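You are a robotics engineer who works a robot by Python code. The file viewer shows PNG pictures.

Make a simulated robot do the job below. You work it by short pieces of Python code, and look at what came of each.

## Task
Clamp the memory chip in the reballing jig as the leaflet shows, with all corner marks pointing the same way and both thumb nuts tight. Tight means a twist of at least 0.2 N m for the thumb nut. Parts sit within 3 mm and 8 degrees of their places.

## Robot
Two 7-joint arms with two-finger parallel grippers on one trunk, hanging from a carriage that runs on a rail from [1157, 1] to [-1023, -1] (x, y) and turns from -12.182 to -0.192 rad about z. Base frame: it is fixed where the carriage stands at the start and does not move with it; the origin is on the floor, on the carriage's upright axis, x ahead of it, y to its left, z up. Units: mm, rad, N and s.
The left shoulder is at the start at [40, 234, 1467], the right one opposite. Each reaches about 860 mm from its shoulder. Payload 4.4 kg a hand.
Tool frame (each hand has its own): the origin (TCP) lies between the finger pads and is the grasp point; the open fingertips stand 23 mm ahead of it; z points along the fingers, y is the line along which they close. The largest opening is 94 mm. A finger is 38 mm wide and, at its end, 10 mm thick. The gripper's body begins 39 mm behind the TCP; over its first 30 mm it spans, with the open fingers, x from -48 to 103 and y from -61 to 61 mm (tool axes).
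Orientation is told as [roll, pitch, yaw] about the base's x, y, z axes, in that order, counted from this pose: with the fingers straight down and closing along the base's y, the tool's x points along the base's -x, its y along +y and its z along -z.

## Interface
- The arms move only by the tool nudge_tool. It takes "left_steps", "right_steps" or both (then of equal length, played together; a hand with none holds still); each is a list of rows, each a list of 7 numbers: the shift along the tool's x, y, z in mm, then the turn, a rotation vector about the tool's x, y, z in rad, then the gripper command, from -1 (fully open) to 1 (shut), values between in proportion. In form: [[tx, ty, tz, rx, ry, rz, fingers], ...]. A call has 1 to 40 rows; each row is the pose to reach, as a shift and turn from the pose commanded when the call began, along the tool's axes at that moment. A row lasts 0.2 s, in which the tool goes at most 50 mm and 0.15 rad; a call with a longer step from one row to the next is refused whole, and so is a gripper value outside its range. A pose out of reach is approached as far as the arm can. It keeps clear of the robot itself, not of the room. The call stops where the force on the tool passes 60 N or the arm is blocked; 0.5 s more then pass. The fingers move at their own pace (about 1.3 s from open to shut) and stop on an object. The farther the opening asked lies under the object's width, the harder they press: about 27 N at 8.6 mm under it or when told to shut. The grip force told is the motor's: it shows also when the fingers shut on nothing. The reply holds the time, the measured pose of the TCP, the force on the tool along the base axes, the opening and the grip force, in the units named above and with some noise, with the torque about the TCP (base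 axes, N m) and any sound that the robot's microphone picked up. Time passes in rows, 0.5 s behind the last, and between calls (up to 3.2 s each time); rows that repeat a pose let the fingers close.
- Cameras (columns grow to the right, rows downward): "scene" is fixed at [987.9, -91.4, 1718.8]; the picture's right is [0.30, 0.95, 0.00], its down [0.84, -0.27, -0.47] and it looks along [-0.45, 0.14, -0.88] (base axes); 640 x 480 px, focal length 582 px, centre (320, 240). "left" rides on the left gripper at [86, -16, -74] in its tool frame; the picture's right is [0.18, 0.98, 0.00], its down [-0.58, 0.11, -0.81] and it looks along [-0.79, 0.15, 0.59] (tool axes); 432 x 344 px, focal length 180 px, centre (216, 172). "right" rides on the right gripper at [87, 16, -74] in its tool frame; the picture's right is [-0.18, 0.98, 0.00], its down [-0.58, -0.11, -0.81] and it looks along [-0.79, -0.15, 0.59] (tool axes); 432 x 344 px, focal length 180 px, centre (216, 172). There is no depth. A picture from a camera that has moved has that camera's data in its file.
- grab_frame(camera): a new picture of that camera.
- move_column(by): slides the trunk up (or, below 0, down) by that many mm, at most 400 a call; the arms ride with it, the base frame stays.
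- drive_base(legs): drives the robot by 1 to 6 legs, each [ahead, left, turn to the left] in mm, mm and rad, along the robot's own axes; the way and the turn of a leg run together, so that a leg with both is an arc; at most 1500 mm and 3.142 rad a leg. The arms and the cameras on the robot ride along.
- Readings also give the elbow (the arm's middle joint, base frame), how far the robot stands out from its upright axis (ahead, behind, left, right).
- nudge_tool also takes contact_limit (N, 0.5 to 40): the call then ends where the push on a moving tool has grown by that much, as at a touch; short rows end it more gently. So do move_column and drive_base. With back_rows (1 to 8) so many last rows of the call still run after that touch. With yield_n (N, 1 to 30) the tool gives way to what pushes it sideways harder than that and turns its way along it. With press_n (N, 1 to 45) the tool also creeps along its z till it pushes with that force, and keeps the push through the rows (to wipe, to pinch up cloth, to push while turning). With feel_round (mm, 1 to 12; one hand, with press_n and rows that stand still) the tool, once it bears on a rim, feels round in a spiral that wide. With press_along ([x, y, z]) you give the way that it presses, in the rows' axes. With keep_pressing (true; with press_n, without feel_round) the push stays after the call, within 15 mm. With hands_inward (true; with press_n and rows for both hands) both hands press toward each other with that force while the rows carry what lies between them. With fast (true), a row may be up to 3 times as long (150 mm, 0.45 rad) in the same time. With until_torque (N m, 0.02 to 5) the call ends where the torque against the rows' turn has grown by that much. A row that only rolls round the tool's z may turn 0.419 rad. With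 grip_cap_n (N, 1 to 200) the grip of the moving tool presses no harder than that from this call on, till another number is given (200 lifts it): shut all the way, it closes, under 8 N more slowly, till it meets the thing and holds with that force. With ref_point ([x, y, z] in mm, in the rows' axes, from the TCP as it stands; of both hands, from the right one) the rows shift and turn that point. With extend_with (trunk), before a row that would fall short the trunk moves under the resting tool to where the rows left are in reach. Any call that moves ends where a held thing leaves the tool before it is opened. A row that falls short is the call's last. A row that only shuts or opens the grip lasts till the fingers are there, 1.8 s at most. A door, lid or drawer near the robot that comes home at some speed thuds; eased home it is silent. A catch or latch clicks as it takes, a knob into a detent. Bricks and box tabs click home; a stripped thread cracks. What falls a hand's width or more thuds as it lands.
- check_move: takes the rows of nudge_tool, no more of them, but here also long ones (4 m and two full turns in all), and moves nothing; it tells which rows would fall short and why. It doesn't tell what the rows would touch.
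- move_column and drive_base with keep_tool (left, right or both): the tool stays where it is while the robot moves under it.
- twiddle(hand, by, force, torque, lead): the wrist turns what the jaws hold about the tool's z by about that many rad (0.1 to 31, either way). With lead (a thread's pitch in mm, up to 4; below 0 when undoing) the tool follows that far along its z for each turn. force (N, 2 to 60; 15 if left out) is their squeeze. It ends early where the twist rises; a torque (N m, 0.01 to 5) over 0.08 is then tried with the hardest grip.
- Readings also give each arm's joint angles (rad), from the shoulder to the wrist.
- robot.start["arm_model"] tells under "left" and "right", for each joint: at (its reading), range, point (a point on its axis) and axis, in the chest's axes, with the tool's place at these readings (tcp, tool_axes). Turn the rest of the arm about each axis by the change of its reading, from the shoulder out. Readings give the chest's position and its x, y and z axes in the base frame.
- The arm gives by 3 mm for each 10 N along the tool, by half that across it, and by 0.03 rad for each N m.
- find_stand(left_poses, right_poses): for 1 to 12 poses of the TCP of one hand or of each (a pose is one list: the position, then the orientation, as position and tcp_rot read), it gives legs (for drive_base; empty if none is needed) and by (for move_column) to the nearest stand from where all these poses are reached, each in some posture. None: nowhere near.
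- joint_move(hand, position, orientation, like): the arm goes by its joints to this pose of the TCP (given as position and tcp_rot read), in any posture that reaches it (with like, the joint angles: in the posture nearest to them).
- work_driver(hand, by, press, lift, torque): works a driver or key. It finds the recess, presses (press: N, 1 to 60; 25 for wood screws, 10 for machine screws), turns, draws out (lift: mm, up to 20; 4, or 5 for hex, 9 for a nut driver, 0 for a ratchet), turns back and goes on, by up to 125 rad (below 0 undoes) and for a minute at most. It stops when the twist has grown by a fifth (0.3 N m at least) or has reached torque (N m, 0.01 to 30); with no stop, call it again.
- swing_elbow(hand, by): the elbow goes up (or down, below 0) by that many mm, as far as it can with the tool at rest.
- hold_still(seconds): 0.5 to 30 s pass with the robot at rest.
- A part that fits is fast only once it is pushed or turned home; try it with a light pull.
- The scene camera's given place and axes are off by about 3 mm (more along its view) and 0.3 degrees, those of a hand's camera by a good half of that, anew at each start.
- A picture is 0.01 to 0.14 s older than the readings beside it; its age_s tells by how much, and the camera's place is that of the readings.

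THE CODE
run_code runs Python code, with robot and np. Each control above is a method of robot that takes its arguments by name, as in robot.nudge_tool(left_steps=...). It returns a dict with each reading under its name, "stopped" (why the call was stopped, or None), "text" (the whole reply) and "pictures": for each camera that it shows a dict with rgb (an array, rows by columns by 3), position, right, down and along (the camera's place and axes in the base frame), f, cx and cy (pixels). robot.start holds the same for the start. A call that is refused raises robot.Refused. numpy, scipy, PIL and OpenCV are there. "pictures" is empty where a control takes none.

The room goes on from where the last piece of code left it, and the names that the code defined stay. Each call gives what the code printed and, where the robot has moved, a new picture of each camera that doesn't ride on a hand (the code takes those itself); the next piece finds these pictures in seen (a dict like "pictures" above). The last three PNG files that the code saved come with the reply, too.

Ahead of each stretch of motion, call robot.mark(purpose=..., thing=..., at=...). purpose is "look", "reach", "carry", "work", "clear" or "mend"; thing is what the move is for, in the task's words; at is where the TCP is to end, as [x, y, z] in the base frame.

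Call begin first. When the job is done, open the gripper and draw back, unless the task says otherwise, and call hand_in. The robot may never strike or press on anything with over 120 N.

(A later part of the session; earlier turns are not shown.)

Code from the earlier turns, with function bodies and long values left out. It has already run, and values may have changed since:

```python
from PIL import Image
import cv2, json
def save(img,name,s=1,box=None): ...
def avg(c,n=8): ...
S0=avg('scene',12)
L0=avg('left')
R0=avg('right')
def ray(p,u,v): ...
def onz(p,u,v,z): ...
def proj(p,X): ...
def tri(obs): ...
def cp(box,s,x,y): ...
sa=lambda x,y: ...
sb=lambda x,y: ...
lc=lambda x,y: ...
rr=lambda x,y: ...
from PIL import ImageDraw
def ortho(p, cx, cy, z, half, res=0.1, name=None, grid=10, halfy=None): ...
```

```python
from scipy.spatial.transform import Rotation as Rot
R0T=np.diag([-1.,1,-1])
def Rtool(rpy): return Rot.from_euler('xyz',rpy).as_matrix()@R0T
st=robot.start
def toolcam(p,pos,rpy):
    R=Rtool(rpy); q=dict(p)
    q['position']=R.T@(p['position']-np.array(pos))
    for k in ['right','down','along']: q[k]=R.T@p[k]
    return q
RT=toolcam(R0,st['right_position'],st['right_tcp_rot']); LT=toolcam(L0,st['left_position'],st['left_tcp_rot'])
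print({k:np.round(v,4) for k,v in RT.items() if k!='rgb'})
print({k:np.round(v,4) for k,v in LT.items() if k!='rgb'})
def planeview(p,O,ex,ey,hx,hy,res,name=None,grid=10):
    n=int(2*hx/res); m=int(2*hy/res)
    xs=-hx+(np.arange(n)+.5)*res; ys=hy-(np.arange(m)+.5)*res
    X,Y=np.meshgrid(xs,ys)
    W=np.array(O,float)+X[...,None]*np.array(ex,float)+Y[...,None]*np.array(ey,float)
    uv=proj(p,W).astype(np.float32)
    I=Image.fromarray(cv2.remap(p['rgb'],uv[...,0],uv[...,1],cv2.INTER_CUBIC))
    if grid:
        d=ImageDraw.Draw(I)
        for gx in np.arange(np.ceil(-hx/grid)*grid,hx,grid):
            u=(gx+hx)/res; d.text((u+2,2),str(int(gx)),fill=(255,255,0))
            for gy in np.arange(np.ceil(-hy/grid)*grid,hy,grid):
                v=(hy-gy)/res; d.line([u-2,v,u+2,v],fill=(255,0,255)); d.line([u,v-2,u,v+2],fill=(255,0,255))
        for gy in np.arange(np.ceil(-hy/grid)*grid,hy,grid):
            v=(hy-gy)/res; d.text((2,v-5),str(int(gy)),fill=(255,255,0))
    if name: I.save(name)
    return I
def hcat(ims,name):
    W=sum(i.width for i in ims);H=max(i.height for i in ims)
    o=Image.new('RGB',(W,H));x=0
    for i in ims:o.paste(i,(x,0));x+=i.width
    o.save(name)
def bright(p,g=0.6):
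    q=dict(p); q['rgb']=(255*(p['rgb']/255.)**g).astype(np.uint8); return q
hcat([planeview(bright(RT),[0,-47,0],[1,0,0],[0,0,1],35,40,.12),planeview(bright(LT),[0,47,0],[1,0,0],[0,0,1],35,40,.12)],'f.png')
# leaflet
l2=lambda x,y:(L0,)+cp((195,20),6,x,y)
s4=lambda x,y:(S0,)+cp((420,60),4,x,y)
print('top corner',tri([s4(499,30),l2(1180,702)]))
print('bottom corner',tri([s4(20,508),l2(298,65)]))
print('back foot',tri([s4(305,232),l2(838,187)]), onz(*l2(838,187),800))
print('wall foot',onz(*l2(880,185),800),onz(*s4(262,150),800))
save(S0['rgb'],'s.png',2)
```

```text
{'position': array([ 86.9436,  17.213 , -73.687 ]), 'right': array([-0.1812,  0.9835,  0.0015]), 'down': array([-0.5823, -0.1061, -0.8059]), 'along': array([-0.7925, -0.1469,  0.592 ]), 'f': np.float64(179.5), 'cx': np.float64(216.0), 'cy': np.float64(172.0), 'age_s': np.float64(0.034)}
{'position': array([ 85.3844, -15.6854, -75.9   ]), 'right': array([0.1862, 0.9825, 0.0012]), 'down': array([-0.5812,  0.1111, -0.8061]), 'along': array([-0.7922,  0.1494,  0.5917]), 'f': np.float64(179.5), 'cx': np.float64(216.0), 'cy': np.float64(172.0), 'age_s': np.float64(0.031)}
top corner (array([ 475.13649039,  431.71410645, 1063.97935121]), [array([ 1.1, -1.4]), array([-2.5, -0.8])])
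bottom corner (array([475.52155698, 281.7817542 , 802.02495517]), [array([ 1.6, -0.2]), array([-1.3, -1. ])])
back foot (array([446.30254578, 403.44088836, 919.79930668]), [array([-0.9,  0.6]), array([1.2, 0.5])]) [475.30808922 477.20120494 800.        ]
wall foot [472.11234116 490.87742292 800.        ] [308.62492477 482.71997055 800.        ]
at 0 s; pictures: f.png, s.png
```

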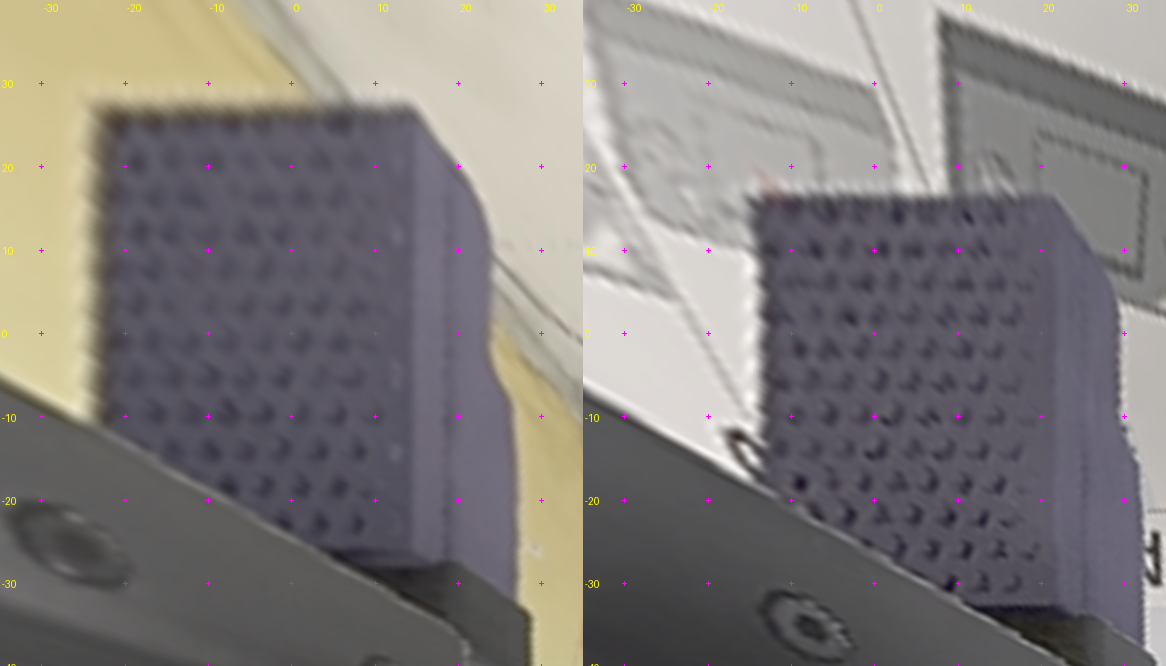

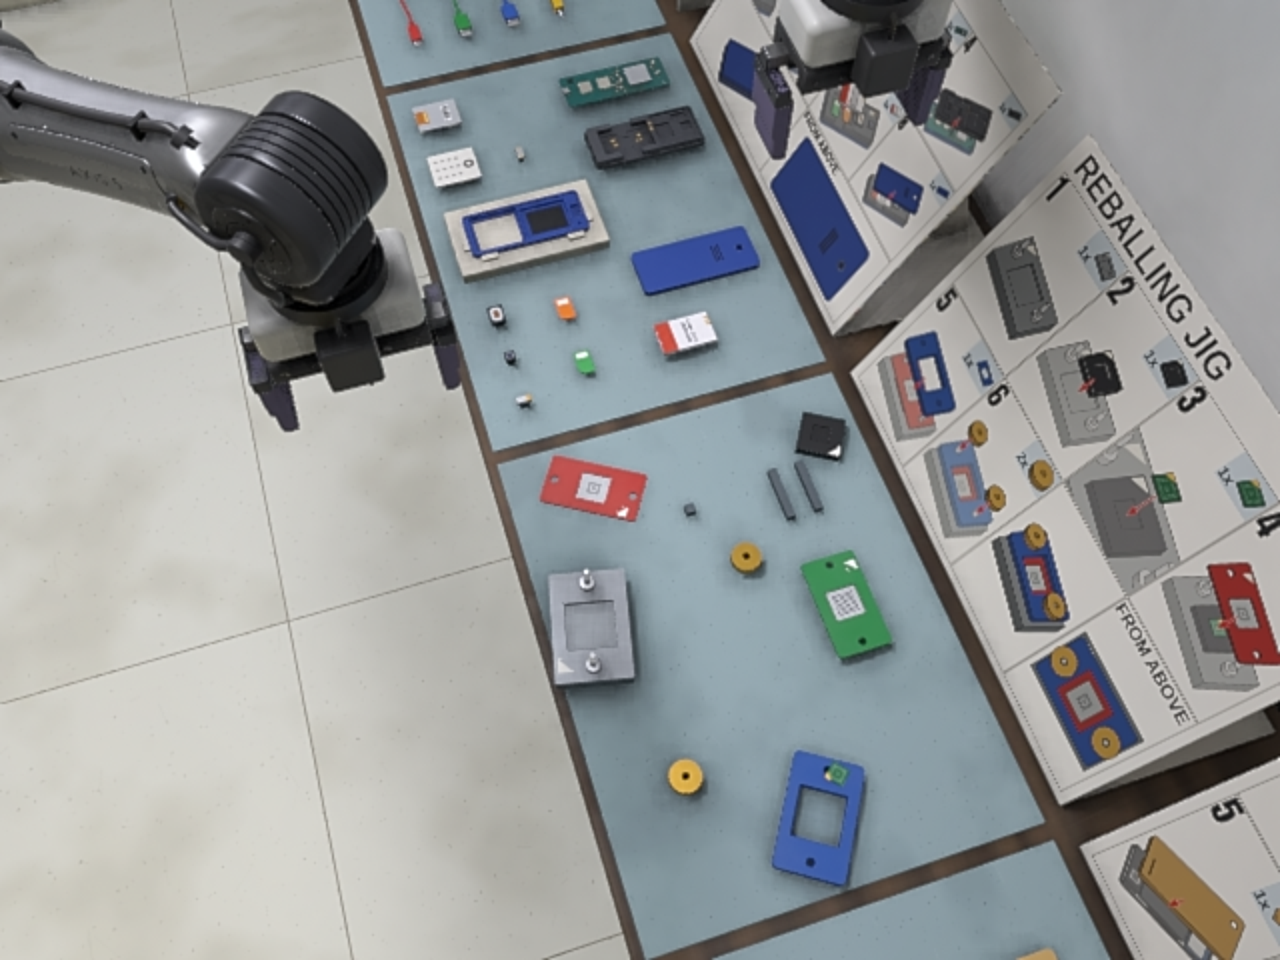

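```python
AM=st['arm_model']
def fk(side,q):
    m=AM[side]; R=np.eye(3); t=np.zeros(3); pts=[]; axs=[]
    for i in range(7):
        p=np.array(m['point'][i]); a=np.array(m['axis'][i]); a=a/np.linalg.norm(a)
        pts.append(R@p+t); axs.append(R@a)
        Ri=Rot.from_rotvec(a*(q[i]-m['at'][i])).as_matrix()
        t=R@(p-Ri@p)+t; R=R@Ri
    TA=np.array(m['tool_axes']).T
    return R@np.array(m['tcp'])+t, R@TA, np.array(pts), np.array(axs)
def ik(side,pos,Rt,q0,qref=None,it=150,kn=0.05):
    q=np.array(q0,float); rg=np.array(AM[side]['range'])
    for k in range(it):
        p,R,pts,axs=fk(side,q)
        e=np.r_[(pos-p)/300,Rot.from_matrix(Rt@R.T).as_rotvec()]
        J=np.vstack([np.cross(axs,p-pts).T/300,axs.T])
        Jp=J.T@np.linalg.inv(J@J.T+1e-4*np.eye(6))
        dq=Jp@e
        if qref is not None and k<it-15: dq+=(np.eye(7)-Jp@J)@(qref-q)*kn
        n=np.abs(dq).max()
        if n>0.2: dq*=0.2/n
        q=np.clip(q+dq,rg[:,0],rg[:,1])
    p,R,pts,axs=fk(side,q)
    return q,np.linalg.norm(pos-p),np.linalg.norm(Rot.from_matrix(Rt@R.T).as_rotvec()),pts[3]
T=dict(holder=(531,228,58),base=(646,-23,-13),chip=(820,124,-50),stencil=(518,16,59),frame=(846,99,-32),nut1=(626,121,0),nut2=(787,10,0))
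def study(side,c,dz,h=0,z=825):
    C=np.array([c,2,1467+dz]); Rc=Rot.from_euler('z',h,degrees=True).as_matrix()
    print(side,c,dz,h)
    for n,(x,y,yw) in T.items():
        q0=np.array(AM[side]['at'])
        q,e,er,el=ik(side,Rc.T@(np.array([x,y,z])-C),Rc.T@Rtool([0,0,np.radians(yw)]),q0,None,60)
        el=Rc@el+C
        print('  ',n,q.round(2),round(e,1),round(er,2),el.round(),'leaf',round(-0.866*(el[1]-282)+.5*(el[2]-802)))
study('left',80,0);study('left',380,0);study('left',280,0,-30);study('right',500,0);study('right',380,-120);study('right',330,-180)
rs=[robot.grab_frame(camera='left') for i in range(10)]
print(rs[0].keys())
print(np.std([r['pictures']['left']['position'] for r in rs],0))
print([r.get('left_position') for r in rs])
```

```text
left 80 0 0
   holder [ 0.26  0.23 -0.47  1.09  0.33 -1.25  1.31] 0.0 0.0 [ 243.  307. 1119.] leaf 137
   base [ 0.71 -0.23 -0.98  0.34  0.48 -1.02  0.39] 60.3 0.06 [ 366.  125. 1206.] leaf 338
   chip [ 0.85 -0.02 -1.    0.34  0.65 -1.09 -0.43] 157.8 0.13 [ 411.  202. 1232.] leaf 285
   stencil [ 0.35 -0.11 -0.64  0.87  0.13 -1.22  1.62] 0.0 0.0 [ 271.  177. 1128.] leaf 254
   frame [ 0.86 -0.05 -0.95  0.34  0.58 -1.12 -0.12] 182.0 0.14 [ 414.  192. 1238.] leaf 296
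   nut1 [ 0.7  -0.05 -0.85  0.35  0.58 -0.97  0.37] 7.2 0.01 [ 376.  196. 1195.] leaf 271
   nut2 [ 0.81 -0.16 -0.9   0.34  0.46 -1.11  0.49] 153.9 0.13 [ 398.  151. 1230.] leaf 327
left 380 0 0
   holder [-0.47  0.42 -0.48  1.77  0.13 -1.16  1.58] 0.0 0.0 [ 287.  378. 1145.] leaf 89
   base [ 0.15  0.09 -1.1   1.33  0.18 -1.32  0.83] 0.0 0.0 [ 489.  242. 1098.] leaf 183
   chip [ 0.45  0.25 -1.04  1.07  0.56 -1.16 -0.14] 0.0 0.0 [ 594.  304. 1141.] leaf 151
   stencil [-0.32  0.1  -0.82  1.58 -0.17 -1.3   1.89] 0.0 0.0 [ 323.  251. 1104.] leaf 178
   frame [ 0.49  0.14 -0.97  0.91  0.52 -1.15  0.1 ] 0.0 0.0 [ 611.  263. 1144.] leaf 188
   nut1 [-0.04  0.37 -0.9   1.59  0.21 -1.28  0.87] 0.0 0.0 [ 427.  350. 1109.] leaf 95
   nut2 [ 0.36  0.01 -0.93  1.    0.31 -1.23  0.79] 0.0 0.0 [ 571.  214. 1124.] leaf 220
left 280 0 -30
   holder [-0.68  0.41 -0.14  1.77  0.25 -1.04  1.78] 0.0 0.0 [ 336.  406. 1179.] leaf 81
   base [ 0.06  0.34 -0.74  1.45  0.31 -1.28  0.96] 0.0 0.0 [ 524.  254. 1109.] leaf 178
   chip [ 0.23  0.61 -0.69  1.16  0.72 -1.07 -0.06] 0.0 0.0 [ 615.  308. 1163.] leaf 158
   stencil [-0.37  0.15 -0.47  1.68 -0.04 -1.28  2.05] 0.0 0.0 [ 361.  275. 1109.] leaf 160
   frame [ 0.3   0.52 -0.62  1.03  0.68 -1.1   0.17] 0.0 0.0 [ 624.  270. 1156.] leaf 187
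   nut1 [-0.24  0.55 -0.53  1.65  0.35 -1.17  1.07] 0.0 0.0 [ 478.  368. 1142.] leaf 96
   nut2 [ 0.25  0.35 -0.57  1.15  0.46 -1.21  0.87] 0.0 0.0 [ 586.  227. 1127.] leaf 210
right 500 0 0
   holder [ 0.12 -0.39 -1.83  0.84  0.23 -1.2   0.72] 0.0 0.0 [ 571.  -62. 1134.] leaf 463
   base [ 0.01  0.3  -1.28  1.6   0.1  -1.31  1.5 ] 0.0 0.0 [ 552. -315. 1101.] leaf 666
   chip [ 0.3  -0.22 -1.08  0.88  0.18 -1.22  1.89] 0.0 0.0 [ 661. -125. 1128.] leaf 515
   stencil [ 0.08  0.23 -1.74  1.57  0.04 -1.33  0.7 ] 0.0 0.0 [ 565. -289. 1096.] leaf 641
   frame [ 0.36 -0.16 -1.12  0.89  0.28 -1.21  1.57] 0.0 0.0 [ 683. -145. 1130.] leaf 534
   nut1 [ 0.1  -0.05 -1.46  1.27  0.1  -1.32  1.43] 0.0 0.0 [ 581. -184. 1097.] leaf 551
   nut2 [ 0.27  0.16 -1.25  1.32  0.32 -1.28  1.14] 0.0 0.0 [ 651. -261. 1109.] leaf 624
right 380 -120 0
   holder [ 0.41 -0.29 -1.69  1.31  0.44 -1.54  0.67] 0.0 0.0 [ 555.  -96. 1024.] leaf 438
   base [ 0.24  0.32 -1.18  1.85  0.35 -1.63  1.43] 0.0 0.0 [ 519. -324.  996.] leaf 622
   chip [ 0.54 -0.21 -0.99  0.99  0.34 -1.48  1.81] 0.0 0.0 [ 621. -128. 1047.] leaf 478
   stencil [ 0.32  0.29 -1.63  1.94  0.3  -1.63  0.62] 0.0 0.0 [ 535. -310.  998.] leaf 611
   frame [ 0.61 -0.16 -1.03  0.97  0.44 -1.45  1.48] 0.0 0.0 [ 642. -147. 1056.] leaf 498
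   nut1 [ 0.34 -0.01 -1.36  1.55  0.33 -1.63  1.36] 0.0 0.0 [ 549. -197.  996.] leaf 512
   nut2 [ 0.51  0.16 -1.14  1.44  0.53 -1.53  1.06] 0.0 0.0 [ 614. -265. 1027.] leaf 586
right 330 -180 0
   holder [ 0.53 -0.28 -1.61  1.42  0.55 -1.66  0.66] 0.0 0.0 [547. -99. 984.] leaf 421
   base [ 0.36  0.31 -1.12  1.91  0.47 -1.77  1.42] 0.0 0.0 [ 513. -319.  950.] leaf 595
   chip [ 0.67 -0.23 -0.95  0.98  0.41 -1.57  1.77] 0.0 0.0 [ 608. -123. 1017.] leaf 458
   stencil [ 0.44  0.29 -1.55  2.06  0.45 -1.76  0.61] 0.0 0.0 [ 527. -309.  954.] leaf 588
   frame [ 0.74 -0.18 -0.99  0.94  0.51 -1.53  1.43] 0.0 0.0 [ 627. -140. 1029.] leaf 479
   nut1 [ 0.45 -0.02 -1.29  1.62  0.44 -1.76  1.35] 0.0 0.0 [ 541. -193.  955.] leaf 488
   nut2 [ 0.63  0.15 -1.09  1.44  0.62 -1.63  1.02] 0.0 0.0 [ 602. -259.  992.] leaf 564
dict_keys(['stopped', 'text', 'taken', 'pictures'])
[0.00000000e+00 2.84217094e-14 2.27373675e-13]
[None, None, None, None, None, None, None, None, None, None]
at 0 s; pictures: none, as the robot has not moved
```

```python
a=robot.grab_frame(camera='left'); b=robot.grab_frame(camera='left')
print(a['text'],a['taken']); print(np.std(a['pictures']['left']['rgb'].astype(float)-b['pictures']['left']['rgb']))
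L0=avg('left',24)
def crop(p,box,s,name=None,g=1,pts=None,lines=None,grid=10):
    im=Image.fromarray((255*(p['rgb']/255.)**g).astype(np.uint8)).crop(box)
    im=im.resize((int(im.width*s),int(im.height*s)),Image.BICUBIC)
    d=ImageDraw.Draw(im)
    f=lambda u,v:((u-box[0]+.5)*s,(v-box[1]+.5)*s)
    if grid:
        for u in range(-(-box[0]//grid)*grid,box[2],grid):
            x,_=f(u,0); d.text((x+1,1),str(u),fill=(255,255,0))
            for v in range(-(-box[1]//grid)*grid,box[3],grid):
                x,y=f(u,v); d.line([x-2,y,x+2,y],fill=(255,0,255)); d.line([x,y-2,x,y+2],fill=(255,0,255))
        for v in range(-(-box[1]//grid)*grid,box[3],grid):
            _,y=f(0,v); d.text((1,y-5),str(v),fill=(255,255,0))
    if pts is not None:
        for u,v in pts:
            x,y=f(u,v); d.ellipse([x-2,y-2,x+2,y+2],fill=(0,255,0))
    if lines is not None:
        for L in lines:
            d.line([f(u,v) for u,v in L],fill=(0,255,0),width=1)
    if name: im.save(name)
    return im
crop(L0,(60,85,170,205),9,'a.png',.6)
crop(L0,(255,110,365,230),9,'b.png',.6)
```

```text
taken 
1.3670131467000433
at 0 s; pictures: a.png, b.png
```

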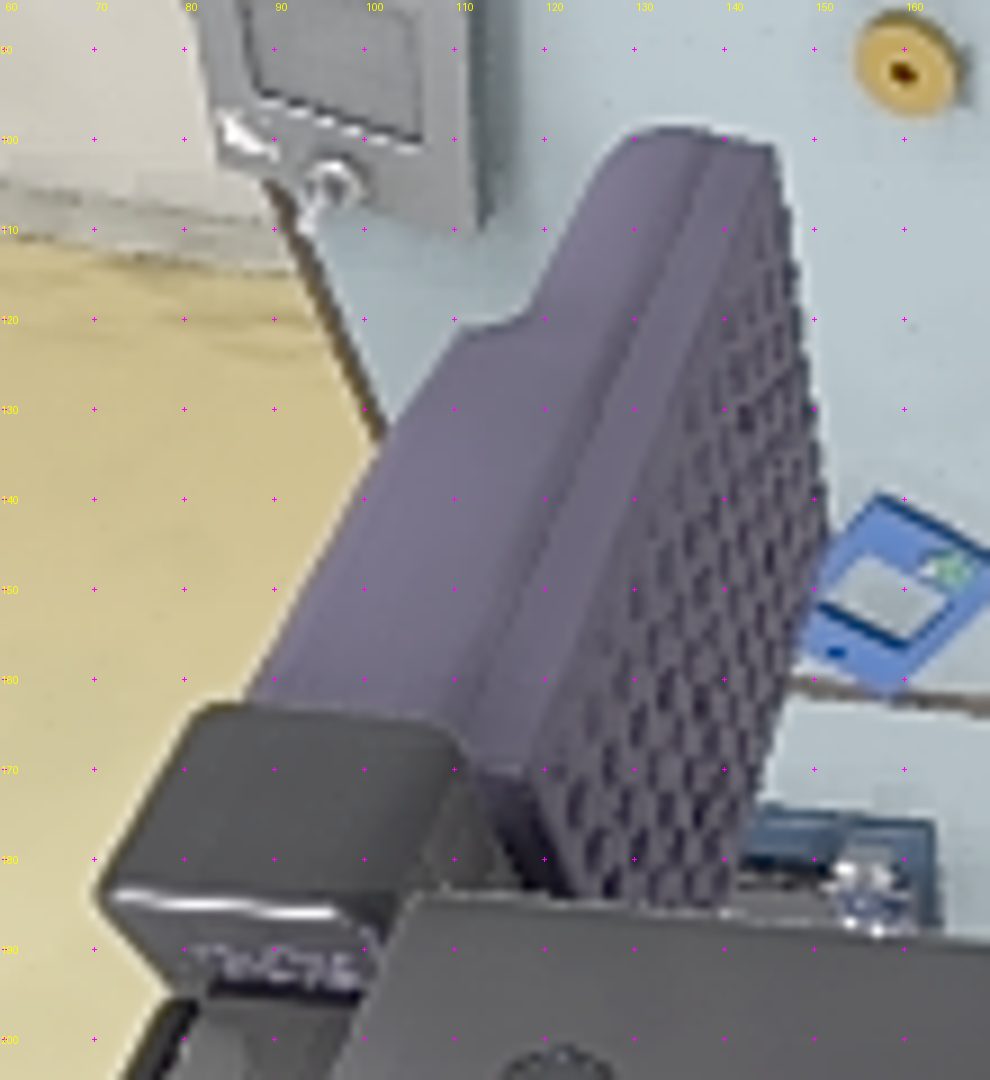

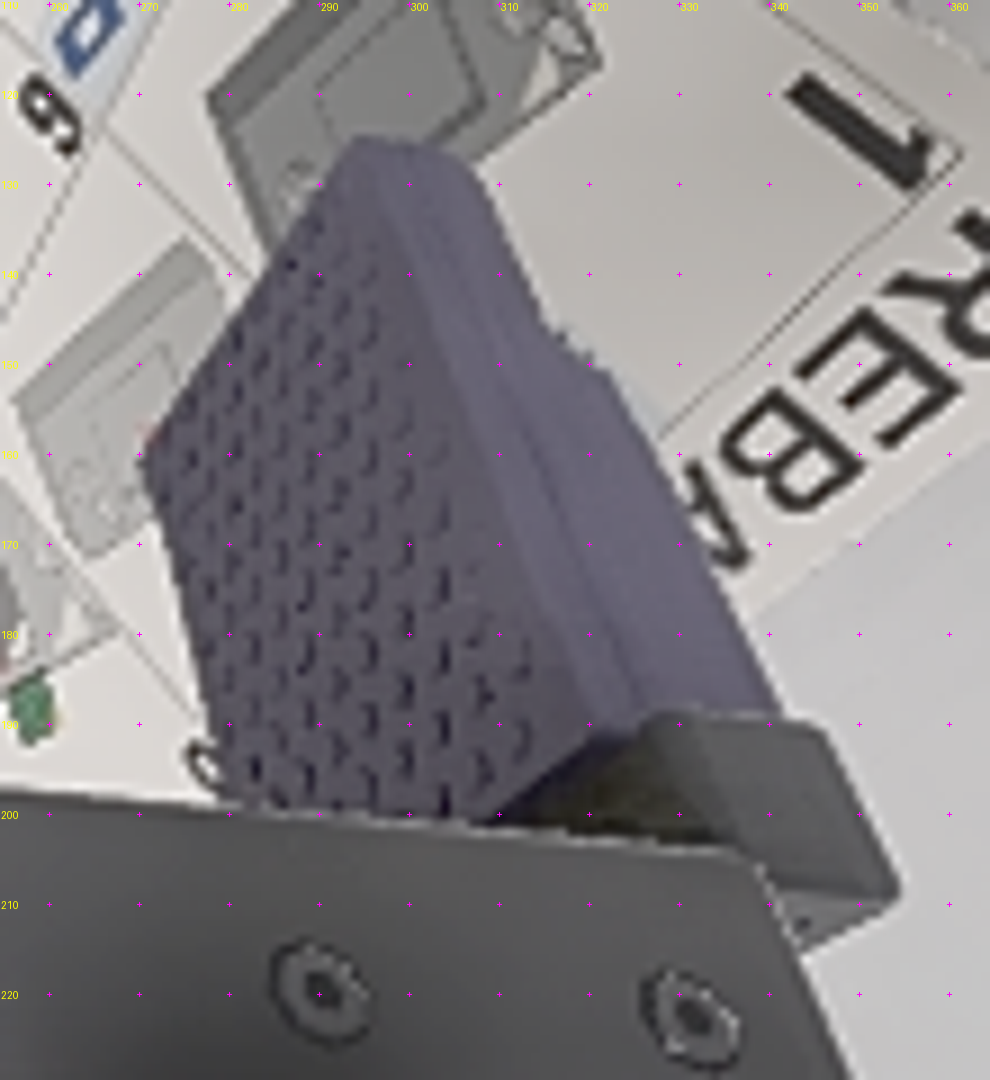

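```python
from scipy.optimize import least_squares
uv=np.array([(145.6,100.7),(151.8,144.5),(117.8,170.5),(293.7,124.5),(269.8,160.8),(321,191)])
def camT(base,dp,dr):
    q=dict(base); R=Rot.from_rotvec(dr).as_matrix()
    q['position']=base['position']+dp
    for k in ['right','down','along']: q[k]=R@base[k]
    return q
for off in [0,0.5]:
  def res(x):
    c=camT(LT,x[:3],x[3:6]); w,zt=x[6:8]
    X=np.array([(w,-47,23),(-w,-47,23),(w,-47,zt),(w,47,23),(-w,47,23),(w,47,zt)])
    return np.r_[(proj(c,X)-(uv+off)).ravel()/0.3,x[3:6]/0.003]
  s=least_squares(res,[0,0,0,0,0,0,19,-28]); print(s.x.round(4),LT['position']+s.x[:3],(s.fun[:12]*.3).round(2))
```

```text
[-9.02200e-01 -2.62060e+00  3.50530e+00 -3.80000e-03  1.60000e-03
 -1.20000e-03  1.85298e+01 -2.77216e+01] [ 84.48217436 -18.30601673 -72.39469119] [ 0.15 -0.22  0.03  0.66 -0.12 -0.19  0.23  0.09  0.27 -0.64 -0.34  0.29]
[-7.87300e-01 -2.76290e+00  3.78970e+00 -2.70000e-03  1.80000e-03
 -5.00000e-04  1.85579e+01 -2.75998e+01] [ 84.59704883 -18.44833639 -72.11026415] [ 0.11 -0.2  -0.06  0.64 -0.04 -0.2   0.25  0.08  0.17 -0.66 -0.29  0.31]
at 0 s; pictures: none, as the robot has not moved
```

```python
from scipy.spatial.transform import Slerp
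from scipy.interpolate import PchipInterpolator
CMD={'left':[np.array(st['left_position'],float),Rtool(st['left_tcp_rot'])],'right':[np.array(st['right_position'],float),Rtool(st['right_tcp_rot'])]}
GR={'left':-1.,'right':-1.}
LOG=[]
def g_of(gap): return float(np.clip(1-2*gap/94,-1,1))
def Ryaw(deg): return Rtool([0,0,np.radians(deg)])
def torows(side,poses):
    p0,R0=CMD[side]
    return [[*map(float,R0.T@(p-p0)),*map(float,Rot.from_matrix(R0.T@R).as_rotvec()),float(g)] for p,R,g in poses]
def path(side,wps,v=35,w=0.11,n=None,gap=None):
    # wps: list of (pos,R); smooth path with eased ends
    p0,R0=CMD[side]
    Ps=np.array([p0]+[np.array(a[0],float) for a in wps]); Rs=[R0]+[a[1] for a in wps]
    rv=np.array([Rot.from_matrix(R0.T@R).as_rotvec() for R in Rs])
    d=np.maximum(np.linalg.norm(np.diff(Ps,axis=0),axis=1)/v,np.linalg.norm(np.diff(rv,axis=0),axis=1)/w)+1e-6
    s=np.r_[0,np.cumsum(d)]
    N=n or max(2,int(np.ceil(s[-1]*1.25))+1)
    t=np.arange(1,N+1)/N; e=0.5*t+0.5*(3*t*t-2*t**3)
    fp=PchipInterpolator(s,Ps); fr=PchipInterpolator(s,rv)
    g=GR[side] if gap is None else g_of(gap)
    return [(fp(x*s[-1]),R0@Rot.from_rotvec(fr(x*s[-1])).as_matrix(),g) for x in e]
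def show(r,side='left'):
    print('t',r['clock'],'stop',r['stopped'],'| pos',r[side+'_position'],'rot',np.degrees(r[side+'_tcp_rot']).round(2),'F',r[side+'_wrist_force'],'M',r[side+'_moment'],'gap',r[side+'_finger_gap'],'grip',r[side+'_grip_force'],'elbow',r[side+'_elbow'],'chest',r['chest position'])
def run(side,poses,**kw):
    global last
    r=robot.nudge_tool(**{side+'_steps':torows(side,poses)},**kw)
    GR[side]=poses[-1][2]
    if r['stopped'] or 'press_n' in kw or 'yield_n' in kw:
        CMD[side]=[np.array(r[side+'_position'],float),Rtool(r[side+'_tcp_rot'])]
    else: CMD[side]=[np.array(poses[-1][0],float),poses[-1][1]]
    last=r; LOG.append(r); show(r,side); return r
ps=path('left',[((530,232,930),Ryaw(58)),((537,238,826),Ryaw(58))],gap=50)
print(len(ps)); print(robot.check_move(left_steps=torows('left',ps))['text'])
print(robot.find_stand(left_poses=[[537,238,826,0,0,1.01]]))
print(robot.find_stand(left_poses=[[x,y,825,0,0,np.radians(w)] for x,y,w in T.values()]))
```

```text
17
every row is in reach
{'stopped': None, 'text': 'legs: []\nby: -300.0', 'legs': [], 'by': -300.0, 'pictures': {}}
{'stopped': None, 'text': 'legs: [[374.2, 0.3, 0.0]]\nby: -200.0', 'legs': [[374.2, 0.3, 0.0]], 'by': -200.0, 'pictures': {}}
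at 0 s; pictures: scene
```

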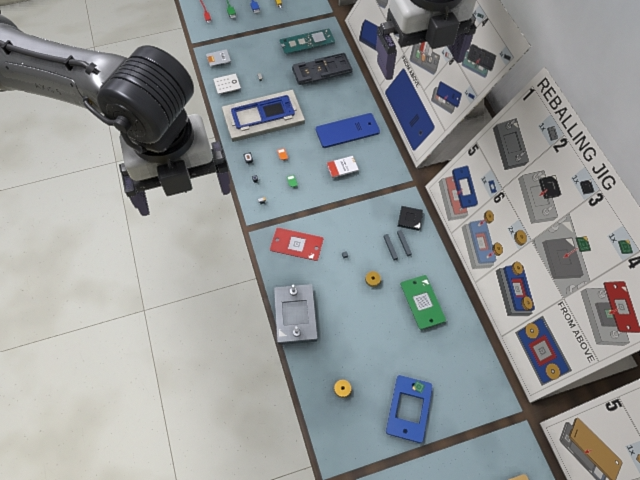

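```python
robot.mark(purpose='reach',thing='black chip holder',at=[537,238,826])
r=run('left',path('left',[((533,234,915),Ryaw(58))],gap=52))
VIEWS={}
def look(name,side='left',n=10):
    p=avg(side,n); p['tcp']=np.array(last[side+'_position'],float); p['rpy']=np.array(last[side+'_tcp_rot'],float); p['gap']=last[side+'_finger_gap']
    VIEWS[name]=p
    t=toolcam(p,p['tcp'],p['rpy']); print(name,'cam in tool',t['position'].round(2),t['along'].round(4))
    return p
print(r['text']); print(r['pictures'].keys())
V1=look('h1'); save(V1['rgb'],'a.png',2.5)
ortho(bright(V1),545,220,808,55,0.11,'b.png',10)
```

```text
t 3.1 stop None | pos [533.5, 234.9, 915.2] rot [ 0.17 -0.23 58.21] F [0.2, 0.0, -0.3] M [-0.01, 0.0, 0.02] gap 51.9 grip 0.0 elbow [230.4, 331.0, 1158.2] chest [0.2, 1.6, 1466.3]
clock: 3.1
left_position: [533.5, 234.9, 915.2]
left_tcp_rot: [0.003, -0.004, 1.016]
left_wrist_force: [0.2, 0.0, -0.3]
left_moment: [-0.01, 0.0, 0.02]
left_finger_gap: 51.9
left_grip_force: 0.0
left_joint angles: [0.487, 0.309, -0.604, 1.108, 0.513, -1.405, 1.377]
left_elbow: [230.4, 331.0, 1158.2]
right_position: [547.2, -133.6, 1105.0]
right_tcp_rot: [0.0, -0.001, -0.001]
right_wrist_force: [-0.8, 0.4, 0.0]
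right_moment: [-0.01, -0.03, 0.02]
right_finger_gap: 94.0
right_grip_force: 0.2
right_joint angles: [0.789, 0.384, -0.916, 1.51, 0.826, -1.754, 0.808]
right_elbow: [304.3, -351.6, 1227.4]
left joints allow a turn about the tool's z of: [4.712, -2.269]
trunk travel left (down, up): [-604.0, 166.0]
robot x, y, heading: [2.3, 4.2, -0.002]
stands out: [601.0, 94.0, 411.0, 435.0]
chest position: [0.2, 1.6, 1466.3]
chest axes: [[1.0, 0.0, 0.0], [0.0, 1.0, 0.0], [0.0, 0.0, 1.0]]
dict_keys([])
h1 cam in tool [ 87.28 -16.41 -73.4 ] [-0.7927  0.1482  0.5914]
at 3 s; pictures: scene, a.png, b.png
```

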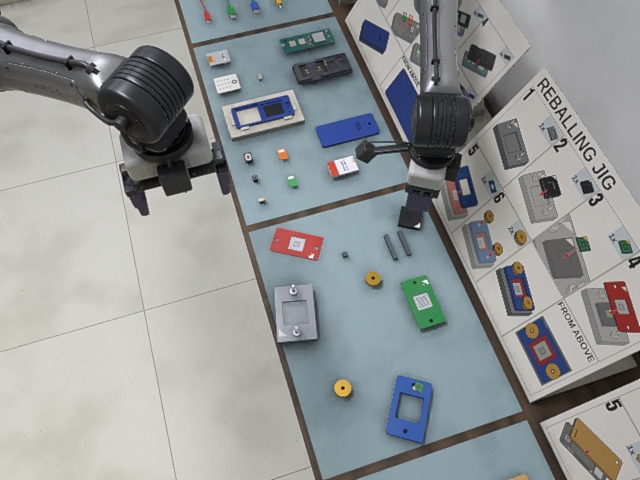

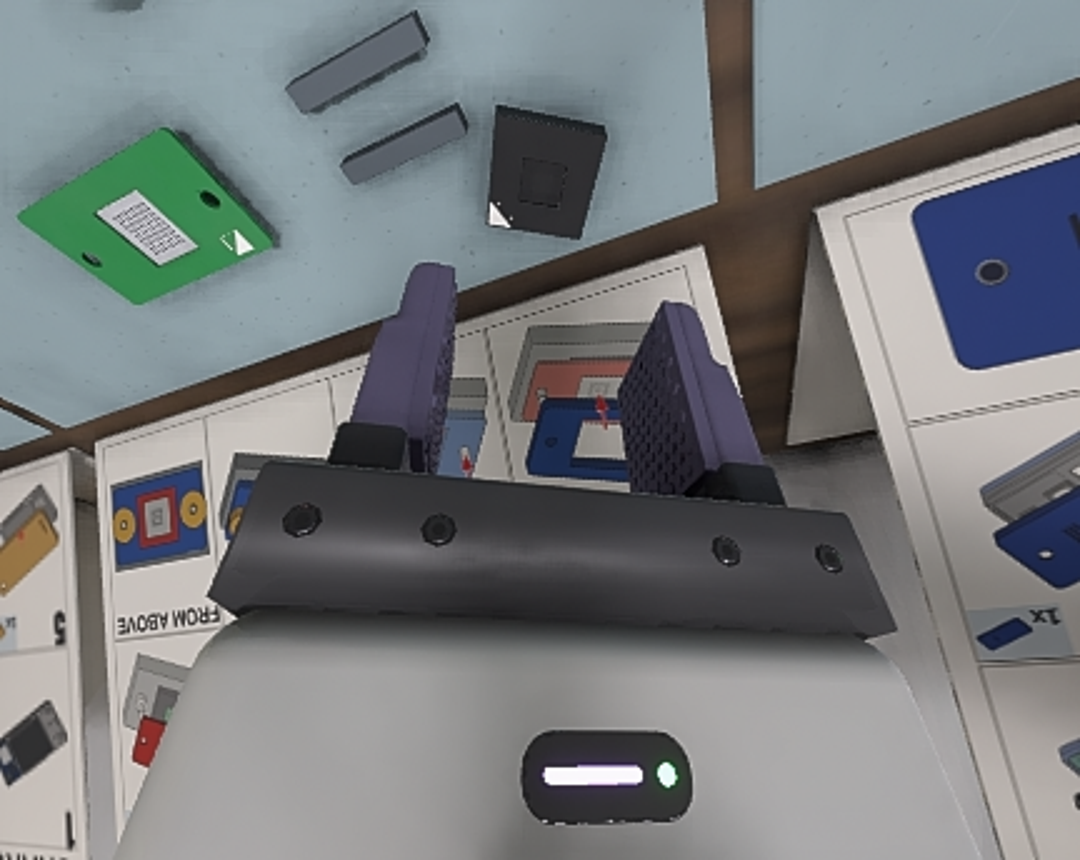

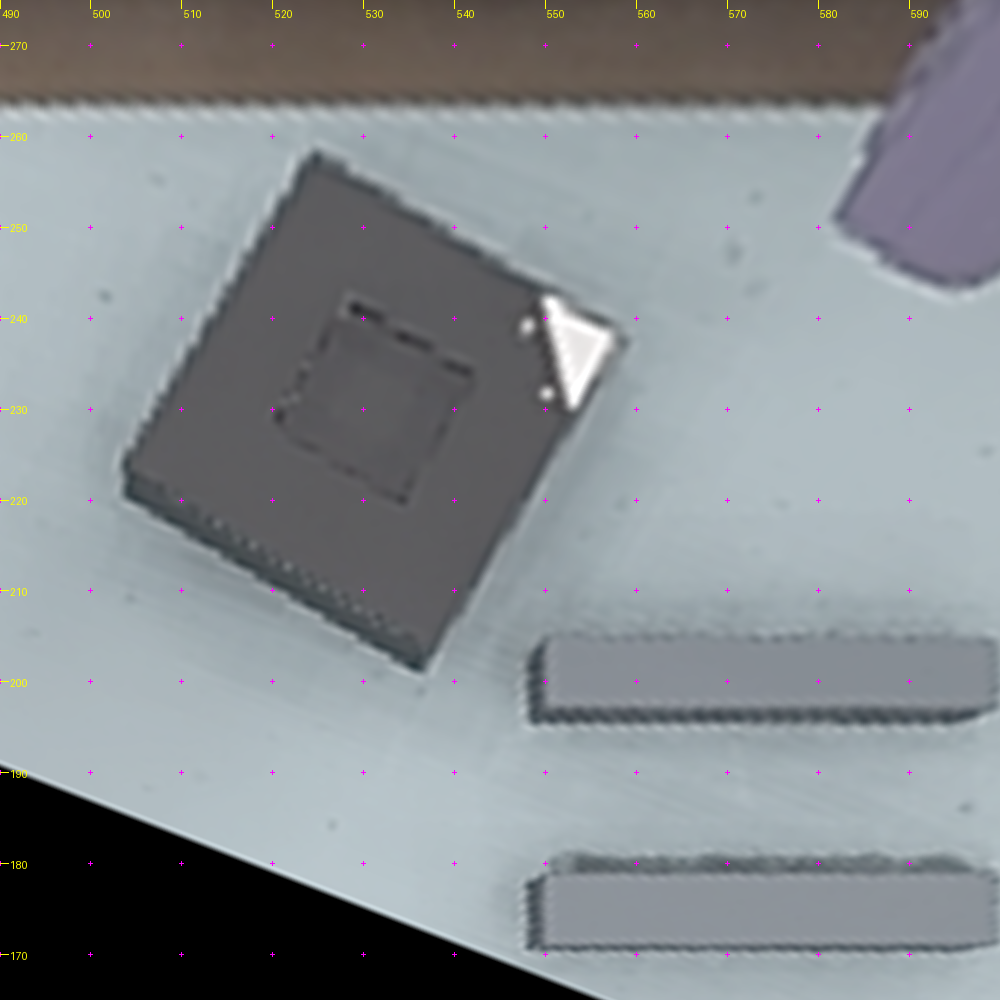

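```python
p=robot.grab_frame(camera='right')['pictures']['right']; print(p['position'],R0['position'],p['along'],R0['along'])
p=robot.grab_frame(camera='left')['pictures']['left']; print(p['position'],V1['position'])
from scipy.ndimage import map_coordinates, gaussian_filter1d
def edgepts(img,a,b,rng=2.0,step=0.7,trim=0.12,sign=0,ch=None,minc=6):
    # subpixel edge points near segment a-b (index coords)
    a=np.array(a,float);b=np.array(b,float);L=np.linalg.norm(b-a);t=(b-a)/L;n=np.array([-t[1],t[0]])
    ss=np.linspace(trim*L,(1-trim)*L,max(3,int(L*(1-2*trim)/step)))
    o=np.arange(-rng-1,rng+1.001,0.1); out=[]
    I=img.astype(float)
    Pp=a+ss[:,None,None]*t+o[None,:,None]*n
    if ch is None:
        pr=np.stack([map_coordinates(I[...,c],[Pp[...,1],Pp[...,0]],order=3,mode='nearest') for c in range(3)],-1)
        gr=np.linalg.norm(np.gradient(gaussian_filter1d(pr,4,axis=1),axis=1),axis=-1)*10
        if sign: gr*= (np.gradient(gaussian_filter1d(pr.sum(-1),4,axis=1),axis=1)*sign>0)
    else:
        pr=map_coordinates(I@np.array(ch,float),[Pp[...,1],Pp[...,0]],order=3,mode='nearest')
        gr=np.gradient(gaussian_filter1d(pr,4,axis=1),axis=1)*10
        gr=gr*sign if sign else np.abs(gr)
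    for i in range(len(ss)):
        g=gr[i].copy(); g[np.abs(o)>rng]=0; k=np.argmax(g)
        q=Pp[i,k]
        if g[k]>minc and abs(o[k])<rng-0.05 and 1<q[0]<img.shape[1]-2 and 1<q[1]<img.shape[0]-2: out.append(q)
    return np.array(out).reshape(-1,2)
def linedist(pts,a,b):
    t=(b-a)/np.linalg.norm(b-a); return (pts-a)@np.array([-t[1],t[0]])
NOM=dict(position=np.array([86.,-16,-74]),f=179.5,cx=215.5,cy=171.5)
M=np.array([LT['right'],LT['down'],LT['along']]); t1=toolcam(V1,V1['tcp'],V1['rpy']); M=M+np.array([t1['right'],t1['down'],t1['along']])
U,_,Vt=np.linalg.svd(M); M=U@Vt; NOM.update(right=M[0],down=M[1],along=M[2]); print(M.round(4))
C0=camT(NOM,np.array([-1.4,-2.4,1.8]),np.zeros(3))
def fsegs(gap,w=18.55,zt=23,dg=0):
    S=[]
    for s in (-1,1):
        y=s*(gap/2+dg)
        S+= [((w,y,zt),(-w,y,zt)),((-w,y,zt),(-w,y,-3)),((w,y,zt),(w,y+s*5,zt)),((w,y,zt),(w,y,-27))]
    return [np.array(s,float) for s in S]
hcat([crop(V1,(140,95,200,195),8,None,.6,lines=[proj(C0,s) for s in fsegs(51.9)]),crop(V1,(235,110,315,210),8,None,.6,lines=[proj(C0,s) for s in fsegs(51.9)])],'a.png')
```

```text
[ 460.2 -116.3 1178.6] [ 460.2 -116.3 1178.6] [ 0.7929 -0.1478 -0.5911] [ 0.7929 -0.1477 -0.5912]
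[501.5 151.7 988.2] [501.5 151.7 988.2]
[[ 1.844e-01  9.829e-01 -3.000e-04]
 [-5.814e-01  1.089e-01 -8.063e-01]
 [-7.924e-01  1.488e-01  5.915e-01]]
at 3 s; pictures: a.png
```

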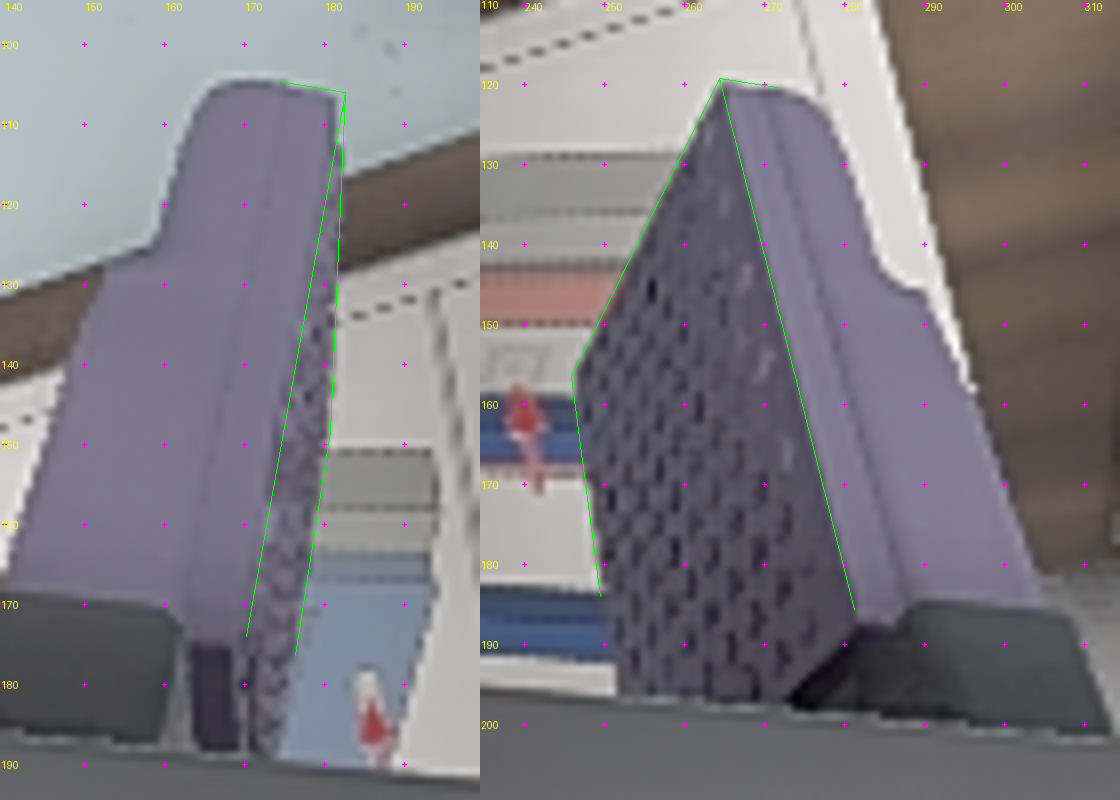

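```python
L0['gap']=94.0
def fingerobs(p,C,w,dg):
    O=[]
    for i,s in enumerate(fsegs(p['gap'],w,23,dg)):
        if i==3: continue
        a,b=proj(C,s); e=edgepts(p['rgb'],a,b,rng=1.8,trim=0.15 if i%4!=2 else 0.2,minc=4)
        if len(e)>2: O.append((p['gap'],i,e))
    return O
def fitfing(views,x0,pri=0.002):
    x=np.array(x0,float)
    for it in range(3):
        C=camT(NOM,x[:3],x[3:6]); O=sum([fingerobs(p,C,x[6],x[7]) for p in views],[])
        def res(x):
            C=camT(NOM,x[:3],x[3:6]); r=[]
            for gap,i,e in O:
                a,b=proj(C,fsegs(gap,x[6],23,x[7])[i]); r.append(linedist(e,a,b)/0.2*np.sqrt(min(1,6/len(e))))
            return np.r_[np.concatenate(r),x[3:6]/pri]
        x=least_squares(res,x,loss='soft_l1').x
    C=camT(NOM,x[:3],x[3:6])
    for gap,i,e in O:
        a,b=proj(C,fsegs(gap,x[6],23,x[7])[i]); d=linedist(e,a,b); print(gap,i,len(e),np.median(d).round(2),d.std().round(2),np.polyfit(np.linspace(-1,1,len(d)),d,1)[0].round(2))
    print(x.round(4),C['position']); return x,C
xf,C1=fitfing([L0,V1],[-1.4,-2.4,1.8,0,0,0,18.55,0.3])
```

```text
94.0 0 44 0.1 0.2 0.02
94.0 1 29 0.2 0.47 0.23
94.0 2 7 -0.1 0.17 0.17
94.0 4 42 0.01 0.37 -0.16
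94.0 5 27 0.2 0.25 -0.23
94.0 6 5 -0.11 0.12 -0.04
94.0 7 69 -0.01 0.28 0.36
51.9 0 40 -0.35 0.43 -0.1
51.9 1 28 -0.01 0.24 -0.03
51.9 2 7 0.0 0.18 -0.0
51.9 4 41 -0.09 0.14 -0.11
51.9 5 25 -0.09 0.48 0.26
51.9 6 6 -0.01 0.18 0.07
51.9 7 67 -0.09 0.12 0.06
[-6.35700e-01 -3.21480e+00  1.17610e+00 -4.30000e-03 -1.50000e-03
 -3.40000e-03  1.84453e+01  3.92000e-01] [ 85.36427938 -19.21476934 -72.82393742]
at 3 s; pictures: none, as the robot has not moved
```

```python
def wcam(p,pos,R,C=None):
    C=C or C1; q=dict(p); q['position']=np.array(pos)+R@C['position']
    for k in ['right','down','along']: q[k]=R@C[k]
    q['cx']=C['cx'];q['cy']=C['cy'];q['f']=C['f']; return q
def posefrompic(p):
    Mw=np.array([p['right'],p['down'],p['along']]).T; R=Mw@np.array([NOM['right'],NOM['down'],NOM['along']])
    U,_,Vt=np.linalg.svd(R);R=U@Vt
    return p['position']-R@NOM['position'],R
def rpyof(R): return Rot.from_matrix(R@R0T).as_euler('xyz',degrees=True)
pp,RR=posefrompic(V1); print(pp,rpyof(RR))
pp,RR=posefrompic(L0); print(pp,rpyof(RR))
def loc(x,y,z,th,P):
    c,s=np.cos(np.radians(th)),np.sin(np.radians(th)); P=np.array(P,float)
    return np.stack([x+c*P[...,0]-s*P[...,1],y+s*P[...,0]+c*P[...,1],z+P[...,2]],-1)
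def fitmodel(views,segf,x0,free,its=3,rng=2.0,verbose=True,prior=None,trim=0.12,minc=6):
    # views: list of (cam, list of seg indices); segf(x)->list of 2x3 segs
    x=np.array(x0,float); free=list(free)
    for it in range(its):
        O=[]
        for vi,(c,idx) in enumerate(views):
            S=segf(x)
            for i in idx:
                sg=0;ch=None
                if isinstance(i,tuple): i,sg,ch=i
                a,b=proj(c,S[i]); e=edgepts(c['rgb'],a,b,rng=rng if it<its-1 else min(rng,1.3),trim=trim,sign=sg,ch=ch,minc=minc)
                if len(e)>2: O.append((vi,i,e))
        def res(y):
            z=x.copy(); z[free]=y; S=segf(z)
            r=[linedist(e,*proj(views[vi][0],S[i]))/0.2*np.sqrt(min(1,10/len(e))) for vi,i,e in O]
            if prior: r.append(np.array(prior(z)))
            return np.concatenate(r)
        x[free]=least_squares(res,x[free],loss='soft_l1').x
    if verbose:
        S=segf(x)
        print('  res',[(vi,i,len(e),float(np.median(linedist(e,*proj(views[vi][0],S[i]))).round(2)),float(linedist(e,*proj(views[vi][0],S[i])).std().round(2))) for vi,i,e in O])
        print('  x',x.round(2))
    return x
def rect(a,b,z=0): 
    c=[(-a/2,-b/2,z),(a/2,-b/2,z),(a/2,b/2,z),(-a/2,b/2,z)]
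    return [(c[i],c[(i+1)%4]) for i in range(4)]   # 0: -v side, 1: +u side, 2: +v side, 3: -u side
def holdsegs(x): # x,y,ztop,th,a,b,h,pocket
    return loc(*x[:4],rect(x[4],x[5])+rect(x[4],x[5],-x[6])+rect(x[7],x[7]))
W1=wcam(V1,(533.5,234.4,915),Ryaw(58.1))
crop(W1,(165,30,255,110),12,'a.png',.5,lines=[proj(W1,s) for s in holdsegs([530,231,808,59,40,40,7,15])])
crop(W1,(165,30,255,110),12,'b.png',.5)
```

```text
[533.22478395 233.59255667 914.61231594] [ 0.25558208 -0.22627326 58.10782696]
[ 458.9899796   227.36356347 1145.38048872] [-0.08327949 -0.00244273  0.04739711]
at 3 s; pictures: a.png, b.png
```

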